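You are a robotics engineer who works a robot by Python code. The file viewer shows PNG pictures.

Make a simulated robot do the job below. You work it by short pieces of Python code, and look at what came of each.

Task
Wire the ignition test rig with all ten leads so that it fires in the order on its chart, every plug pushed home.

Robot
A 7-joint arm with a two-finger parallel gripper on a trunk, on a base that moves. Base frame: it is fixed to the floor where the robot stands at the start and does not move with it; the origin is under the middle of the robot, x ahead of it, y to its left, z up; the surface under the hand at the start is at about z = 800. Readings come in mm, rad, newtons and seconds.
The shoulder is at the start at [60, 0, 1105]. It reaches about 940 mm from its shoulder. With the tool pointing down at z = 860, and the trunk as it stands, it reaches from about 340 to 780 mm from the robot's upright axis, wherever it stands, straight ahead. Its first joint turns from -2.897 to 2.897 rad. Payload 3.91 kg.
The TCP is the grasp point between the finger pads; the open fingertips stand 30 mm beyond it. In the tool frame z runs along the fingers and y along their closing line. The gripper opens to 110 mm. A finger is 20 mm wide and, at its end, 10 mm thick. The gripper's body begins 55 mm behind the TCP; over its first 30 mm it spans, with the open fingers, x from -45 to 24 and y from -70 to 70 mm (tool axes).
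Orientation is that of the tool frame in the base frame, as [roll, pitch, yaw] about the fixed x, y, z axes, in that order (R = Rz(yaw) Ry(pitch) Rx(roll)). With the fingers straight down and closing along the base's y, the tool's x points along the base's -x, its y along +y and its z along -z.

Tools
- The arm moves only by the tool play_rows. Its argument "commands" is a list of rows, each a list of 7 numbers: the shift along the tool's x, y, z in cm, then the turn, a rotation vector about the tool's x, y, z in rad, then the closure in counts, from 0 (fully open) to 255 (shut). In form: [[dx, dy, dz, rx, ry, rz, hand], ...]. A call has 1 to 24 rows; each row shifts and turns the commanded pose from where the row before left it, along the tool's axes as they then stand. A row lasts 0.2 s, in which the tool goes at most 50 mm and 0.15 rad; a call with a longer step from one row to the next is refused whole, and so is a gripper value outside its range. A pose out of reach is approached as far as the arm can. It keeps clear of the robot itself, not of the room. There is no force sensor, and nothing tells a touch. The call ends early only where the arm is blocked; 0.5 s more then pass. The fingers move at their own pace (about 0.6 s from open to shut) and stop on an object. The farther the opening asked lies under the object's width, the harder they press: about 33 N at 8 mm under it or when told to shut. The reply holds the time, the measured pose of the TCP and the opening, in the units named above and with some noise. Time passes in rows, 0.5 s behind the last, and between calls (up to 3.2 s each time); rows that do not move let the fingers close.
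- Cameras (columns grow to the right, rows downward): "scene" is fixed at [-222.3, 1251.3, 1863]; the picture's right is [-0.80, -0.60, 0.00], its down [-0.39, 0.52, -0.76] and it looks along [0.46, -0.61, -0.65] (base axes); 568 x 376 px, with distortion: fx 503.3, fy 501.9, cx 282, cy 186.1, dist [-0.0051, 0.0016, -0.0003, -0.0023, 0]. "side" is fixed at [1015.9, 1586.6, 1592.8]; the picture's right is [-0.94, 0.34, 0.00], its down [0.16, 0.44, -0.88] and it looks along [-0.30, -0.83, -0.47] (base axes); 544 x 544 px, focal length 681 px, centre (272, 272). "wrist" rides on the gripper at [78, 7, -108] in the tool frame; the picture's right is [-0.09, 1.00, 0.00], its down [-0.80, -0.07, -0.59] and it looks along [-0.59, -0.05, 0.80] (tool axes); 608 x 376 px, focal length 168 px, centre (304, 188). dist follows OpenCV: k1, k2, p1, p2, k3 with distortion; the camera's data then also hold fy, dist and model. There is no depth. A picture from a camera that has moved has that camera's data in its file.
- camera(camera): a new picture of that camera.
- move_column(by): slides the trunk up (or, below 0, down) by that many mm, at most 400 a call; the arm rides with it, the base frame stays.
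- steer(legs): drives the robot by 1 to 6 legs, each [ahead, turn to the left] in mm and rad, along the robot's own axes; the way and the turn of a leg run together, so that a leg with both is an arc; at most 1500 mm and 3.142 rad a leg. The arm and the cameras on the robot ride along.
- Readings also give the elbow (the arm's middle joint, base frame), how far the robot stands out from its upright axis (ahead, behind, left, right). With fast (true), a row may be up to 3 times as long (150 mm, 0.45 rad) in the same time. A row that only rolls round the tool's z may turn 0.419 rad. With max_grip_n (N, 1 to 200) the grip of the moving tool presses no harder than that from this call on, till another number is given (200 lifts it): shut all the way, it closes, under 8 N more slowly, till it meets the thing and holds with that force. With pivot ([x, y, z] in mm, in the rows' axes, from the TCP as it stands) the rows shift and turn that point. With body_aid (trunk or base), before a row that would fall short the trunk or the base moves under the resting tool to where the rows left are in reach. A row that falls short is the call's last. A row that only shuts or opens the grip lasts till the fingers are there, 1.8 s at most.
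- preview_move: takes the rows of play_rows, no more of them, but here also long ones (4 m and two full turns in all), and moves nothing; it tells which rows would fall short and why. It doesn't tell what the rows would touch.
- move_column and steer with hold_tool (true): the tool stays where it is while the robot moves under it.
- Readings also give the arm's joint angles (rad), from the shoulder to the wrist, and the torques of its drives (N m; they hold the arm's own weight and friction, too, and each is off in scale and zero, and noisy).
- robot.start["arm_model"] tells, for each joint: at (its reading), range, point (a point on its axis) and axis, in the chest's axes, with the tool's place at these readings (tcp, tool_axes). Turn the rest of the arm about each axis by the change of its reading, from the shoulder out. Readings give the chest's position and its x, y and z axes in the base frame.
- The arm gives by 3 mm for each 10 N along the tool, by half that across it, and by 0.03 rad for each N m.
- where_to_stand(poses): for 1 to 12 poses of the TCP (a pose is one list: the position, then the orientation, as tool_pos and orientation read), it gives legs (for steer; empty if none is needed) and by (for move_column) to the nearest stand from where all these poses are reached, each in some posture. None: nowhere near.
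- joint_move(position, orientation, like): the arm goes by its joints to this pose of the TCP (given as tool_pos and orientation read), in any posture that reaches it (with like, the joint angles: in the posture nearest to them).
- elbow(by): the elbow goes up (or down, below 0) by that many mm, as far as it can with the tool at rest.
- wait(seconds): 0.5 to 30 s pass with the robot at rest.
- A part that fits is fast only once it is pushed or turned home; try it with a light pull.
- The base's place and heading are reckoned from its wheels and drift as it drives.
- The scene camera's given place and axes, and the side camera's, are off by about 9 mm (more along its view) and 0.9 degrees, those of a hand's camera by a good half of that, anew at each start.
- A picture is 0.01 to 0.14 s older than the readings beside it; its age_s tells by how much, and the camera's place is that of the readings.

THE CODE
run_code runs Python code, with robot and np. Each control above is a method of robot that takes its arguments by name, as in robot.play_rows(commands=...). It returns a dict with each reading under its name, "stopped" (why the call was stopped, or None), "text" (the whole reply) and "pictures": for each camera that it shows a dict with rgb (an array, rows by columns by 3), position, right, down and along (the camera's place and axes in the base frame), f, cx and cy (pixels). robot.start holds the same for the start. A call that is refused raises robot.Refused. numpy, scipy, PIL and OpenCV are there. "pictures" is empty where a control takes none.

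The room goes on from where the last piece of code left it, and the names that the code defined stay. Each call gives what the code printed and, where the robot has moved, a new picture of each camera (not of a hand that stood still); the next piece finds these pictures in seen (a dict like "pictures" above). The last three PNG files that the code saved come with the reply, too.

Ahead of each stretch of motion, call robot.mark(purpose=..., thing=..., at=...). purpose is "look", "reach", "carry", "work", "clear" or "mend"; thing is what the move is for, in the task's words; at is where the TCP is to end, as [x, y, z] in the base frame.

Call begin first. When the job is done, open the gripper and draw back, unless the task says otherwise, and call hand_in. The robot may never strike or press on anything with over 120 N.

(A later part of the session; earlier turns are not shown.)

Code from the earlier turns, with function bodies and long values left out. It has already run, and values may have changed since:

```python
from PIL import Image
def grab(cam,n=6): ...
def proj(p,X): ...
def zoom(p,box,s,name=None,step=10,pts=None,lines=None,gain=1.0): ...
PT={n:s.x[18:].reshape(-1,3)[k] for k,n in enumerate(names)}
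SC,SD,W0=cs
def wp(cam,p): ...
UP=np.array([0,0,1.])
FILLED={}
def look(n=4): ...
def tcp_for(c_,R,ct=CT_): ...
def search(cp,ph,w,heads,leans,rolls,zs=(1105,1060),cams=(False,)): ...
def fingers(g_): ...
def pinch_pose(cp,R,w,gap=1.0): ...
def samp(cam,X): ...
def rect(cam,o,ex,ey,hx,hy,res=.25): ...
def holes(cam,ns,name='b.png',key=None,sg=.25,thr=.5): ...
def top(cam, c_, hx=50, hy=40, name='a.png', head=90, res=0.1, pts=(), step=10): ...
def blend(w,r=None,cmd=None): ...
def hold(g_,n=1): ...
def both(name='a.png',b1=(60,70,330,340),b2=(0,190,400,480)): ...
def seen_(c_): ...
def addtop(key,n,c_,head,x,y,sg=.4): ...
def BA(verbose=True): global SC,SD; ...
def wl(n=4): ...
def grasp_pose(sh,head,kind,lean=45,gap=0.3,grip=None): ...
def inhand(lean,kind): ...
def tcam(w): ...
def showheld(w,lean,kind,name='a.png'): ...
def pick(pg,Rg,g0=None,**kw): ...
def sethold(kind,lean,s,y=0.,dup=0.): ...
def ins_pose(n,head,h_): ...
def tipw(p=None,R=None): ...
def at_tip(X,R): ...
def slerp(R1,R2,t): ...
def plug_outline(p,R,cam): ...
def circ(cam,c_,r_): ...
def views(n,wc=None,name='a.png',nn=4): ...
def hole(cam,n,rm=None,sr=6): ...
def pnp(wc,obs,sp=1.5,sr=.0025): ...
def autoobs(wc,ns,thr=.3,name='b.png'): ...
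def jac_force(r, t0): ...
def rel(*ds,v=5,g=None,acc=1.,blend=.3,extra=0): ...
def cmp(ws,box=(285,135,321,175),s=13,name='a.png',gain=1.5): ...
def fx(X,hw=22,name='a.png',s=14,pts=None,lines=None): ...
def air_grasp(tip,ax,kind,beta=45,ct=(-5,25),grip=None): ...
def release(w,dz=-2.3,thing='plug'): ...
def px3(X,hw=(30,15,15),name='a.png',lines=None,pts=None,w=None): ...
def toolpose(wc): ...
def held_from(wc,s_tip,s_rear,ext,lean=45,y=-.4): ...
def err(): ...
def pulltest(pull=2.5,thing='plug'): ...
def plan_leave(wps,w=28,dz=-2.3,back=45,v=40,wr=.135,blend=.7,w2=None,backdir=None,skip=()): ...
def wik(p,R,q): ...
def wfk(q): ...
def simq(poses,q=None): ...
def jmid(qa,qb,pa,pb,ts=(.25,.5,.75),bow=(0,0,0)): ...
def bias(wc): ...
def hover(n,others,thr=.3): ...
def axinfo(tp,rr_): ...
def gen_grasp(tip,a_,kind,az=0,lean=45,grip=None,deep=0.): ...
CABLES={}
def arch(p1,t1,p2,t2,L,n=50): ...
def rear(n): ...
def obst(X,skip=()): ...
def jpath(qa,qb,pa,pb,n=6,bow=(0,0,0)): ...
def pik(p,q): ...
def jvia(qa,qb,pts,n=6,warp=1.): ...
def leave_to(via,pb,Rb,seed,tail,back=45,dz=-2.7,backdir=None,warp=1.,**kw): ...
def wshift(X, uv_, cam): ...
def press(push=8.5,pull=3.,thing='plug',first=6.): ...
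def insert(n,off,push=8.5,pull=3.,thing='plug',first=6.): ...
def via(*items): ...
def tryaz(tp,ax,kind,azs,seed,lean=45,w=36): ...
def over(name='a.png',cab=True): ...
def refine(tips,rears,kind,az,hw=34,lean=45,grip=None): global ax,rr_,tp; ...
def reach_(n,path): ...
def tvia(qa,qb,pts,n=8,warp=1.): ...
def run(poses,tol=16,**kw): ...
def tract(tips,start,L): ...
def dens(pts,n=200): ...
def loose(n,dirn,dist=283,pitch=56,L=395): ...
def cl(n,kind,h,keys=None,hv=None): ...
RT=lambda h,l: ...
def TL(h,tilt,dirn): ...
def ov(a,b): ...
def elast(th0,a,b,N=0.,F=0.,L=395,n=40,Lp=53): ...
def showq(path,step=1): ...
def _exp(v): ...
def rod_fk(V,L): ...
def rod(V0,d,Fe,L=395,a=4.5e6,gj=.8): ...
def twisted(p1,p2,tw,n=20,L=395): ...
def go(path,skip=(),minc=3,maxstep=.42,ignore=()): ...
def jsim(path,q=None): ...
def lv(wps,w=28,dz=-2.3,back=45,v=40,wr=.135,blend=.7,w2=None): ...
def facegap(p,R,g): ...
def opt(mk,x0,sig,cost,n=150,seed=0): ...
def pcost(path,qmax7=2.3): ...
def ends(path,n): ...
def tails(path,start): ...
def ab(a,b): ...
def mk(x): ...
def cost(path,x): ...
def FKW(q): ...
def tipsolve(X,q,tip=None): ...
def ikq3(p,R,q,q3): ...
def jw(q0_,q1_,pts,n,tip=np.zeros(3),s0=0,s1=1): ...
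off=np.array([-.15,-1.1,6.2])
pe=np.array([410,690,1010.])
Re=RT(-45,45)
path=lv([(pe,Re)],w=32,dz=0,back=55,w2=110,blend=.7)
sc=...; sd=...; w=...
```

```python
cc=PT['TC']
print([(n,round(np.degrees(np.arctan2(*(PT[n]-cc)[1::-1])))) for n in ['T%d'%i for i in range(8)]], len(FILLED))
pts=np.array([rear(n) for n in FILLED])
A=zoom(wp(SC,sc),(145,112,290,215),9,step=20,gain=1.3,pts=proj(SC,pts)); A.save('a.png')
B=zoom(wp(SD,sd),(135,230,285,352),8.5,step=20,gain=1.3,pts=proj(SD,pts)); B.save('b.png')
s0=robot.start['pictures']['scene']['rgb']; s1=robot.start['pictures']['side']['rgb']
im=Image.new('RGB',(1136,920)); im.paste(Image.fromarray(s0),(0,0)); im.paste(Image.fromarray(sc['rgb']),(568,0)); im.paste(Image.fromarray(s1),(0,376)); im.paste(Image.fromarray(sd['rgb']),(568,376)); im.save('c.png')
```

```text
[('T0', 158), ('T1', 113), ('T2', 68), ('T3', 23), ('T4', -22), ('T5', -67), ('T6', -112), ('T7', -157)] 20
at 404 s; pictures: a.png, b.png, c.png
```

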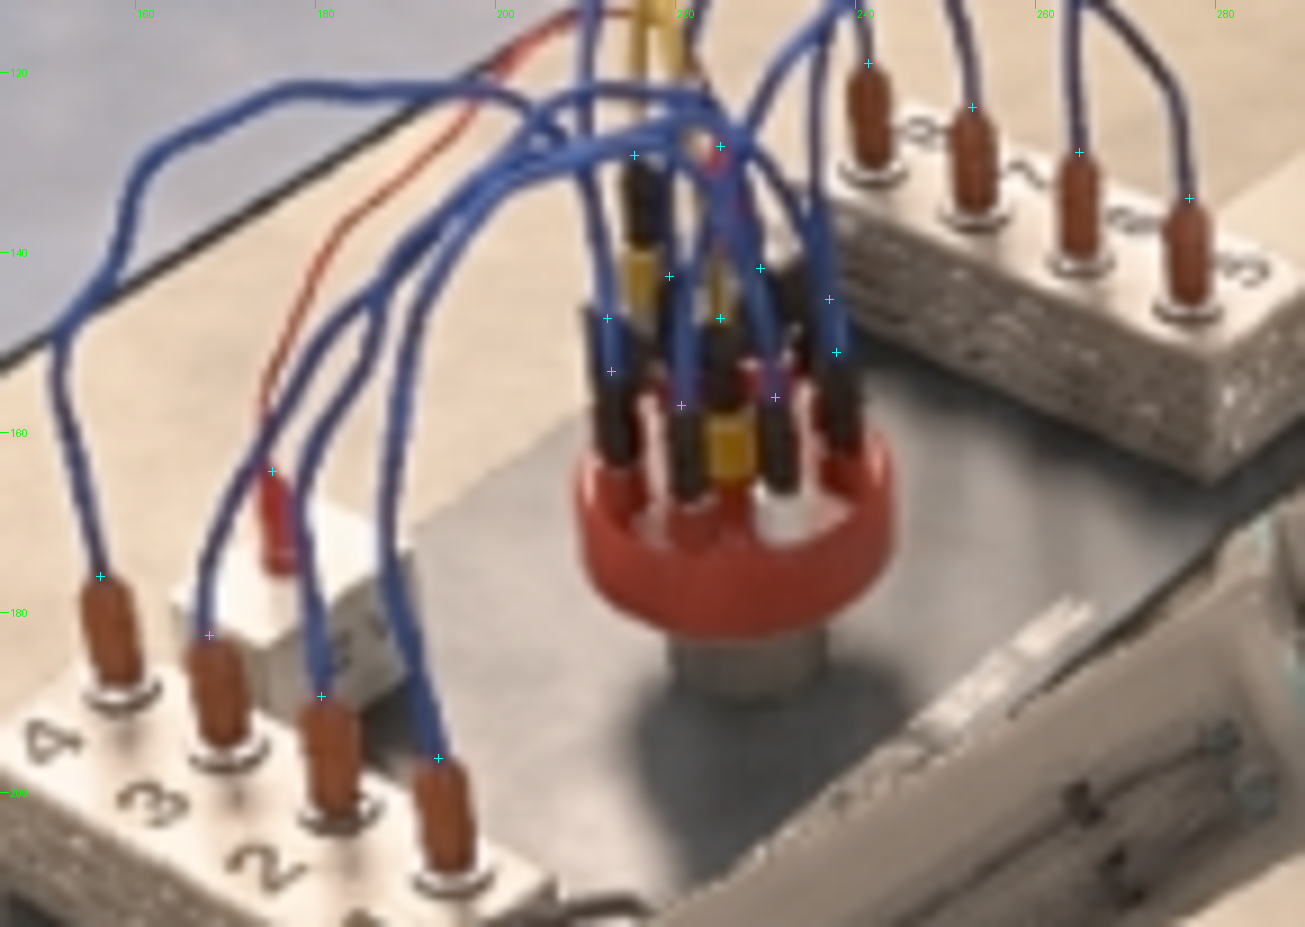

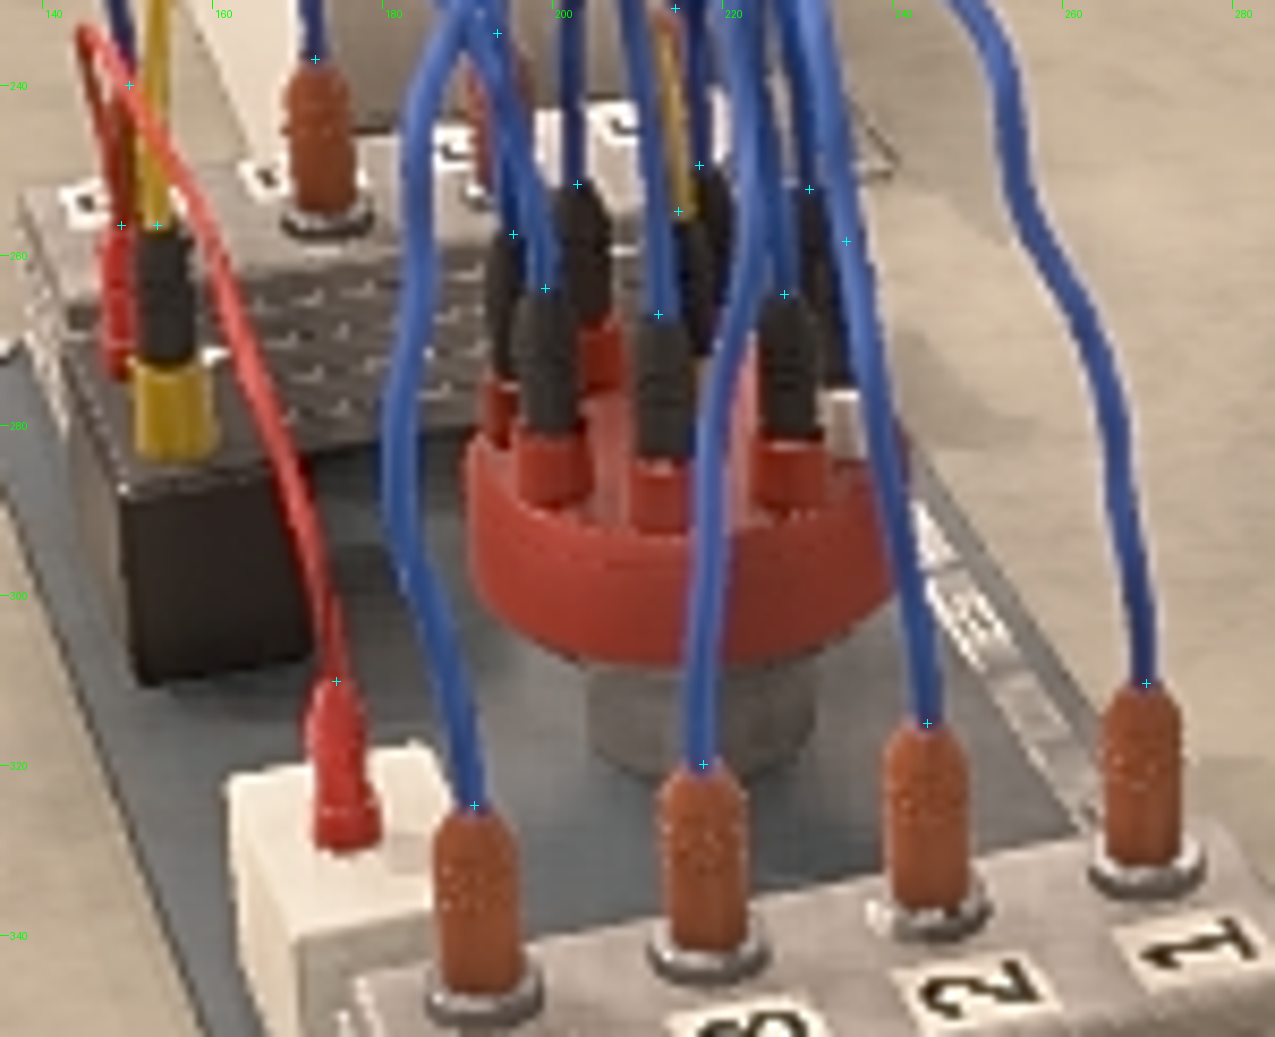

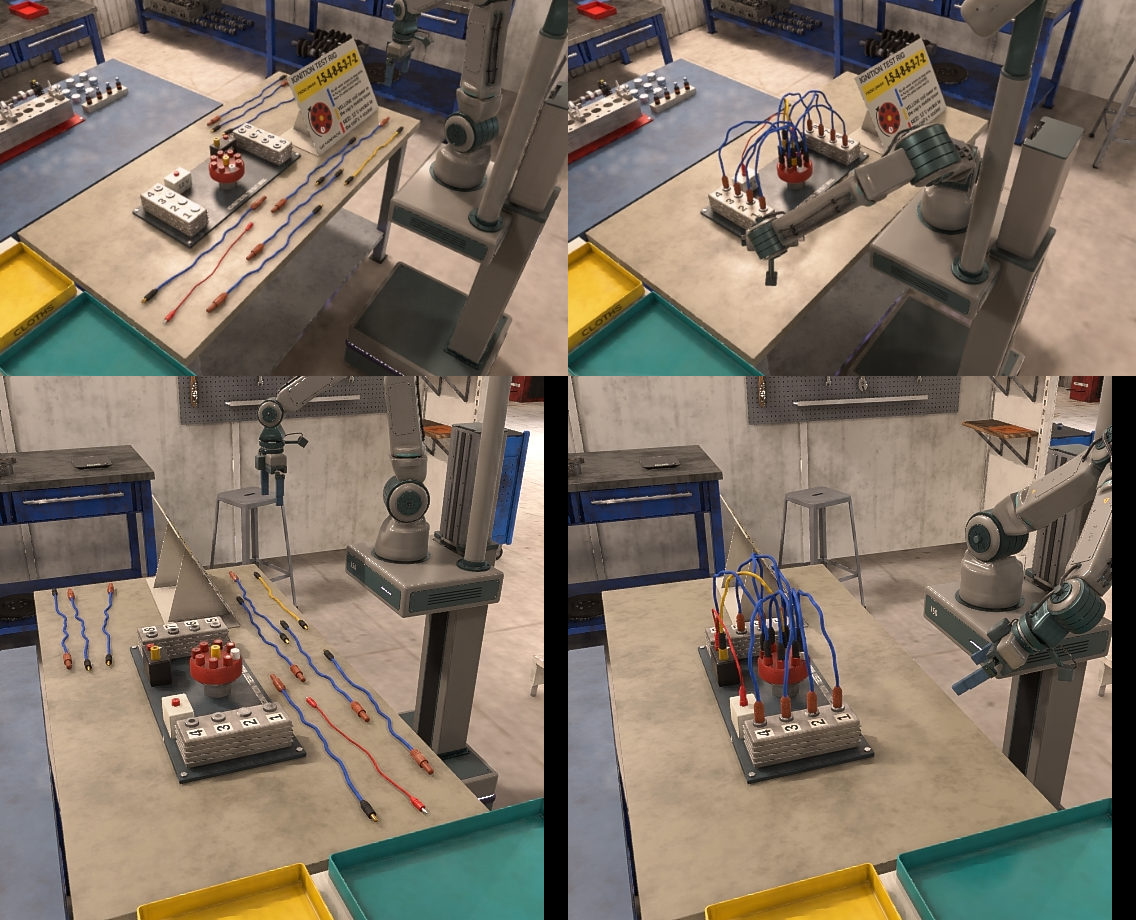

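Request:
hand_in()

```text
Handed in.
```

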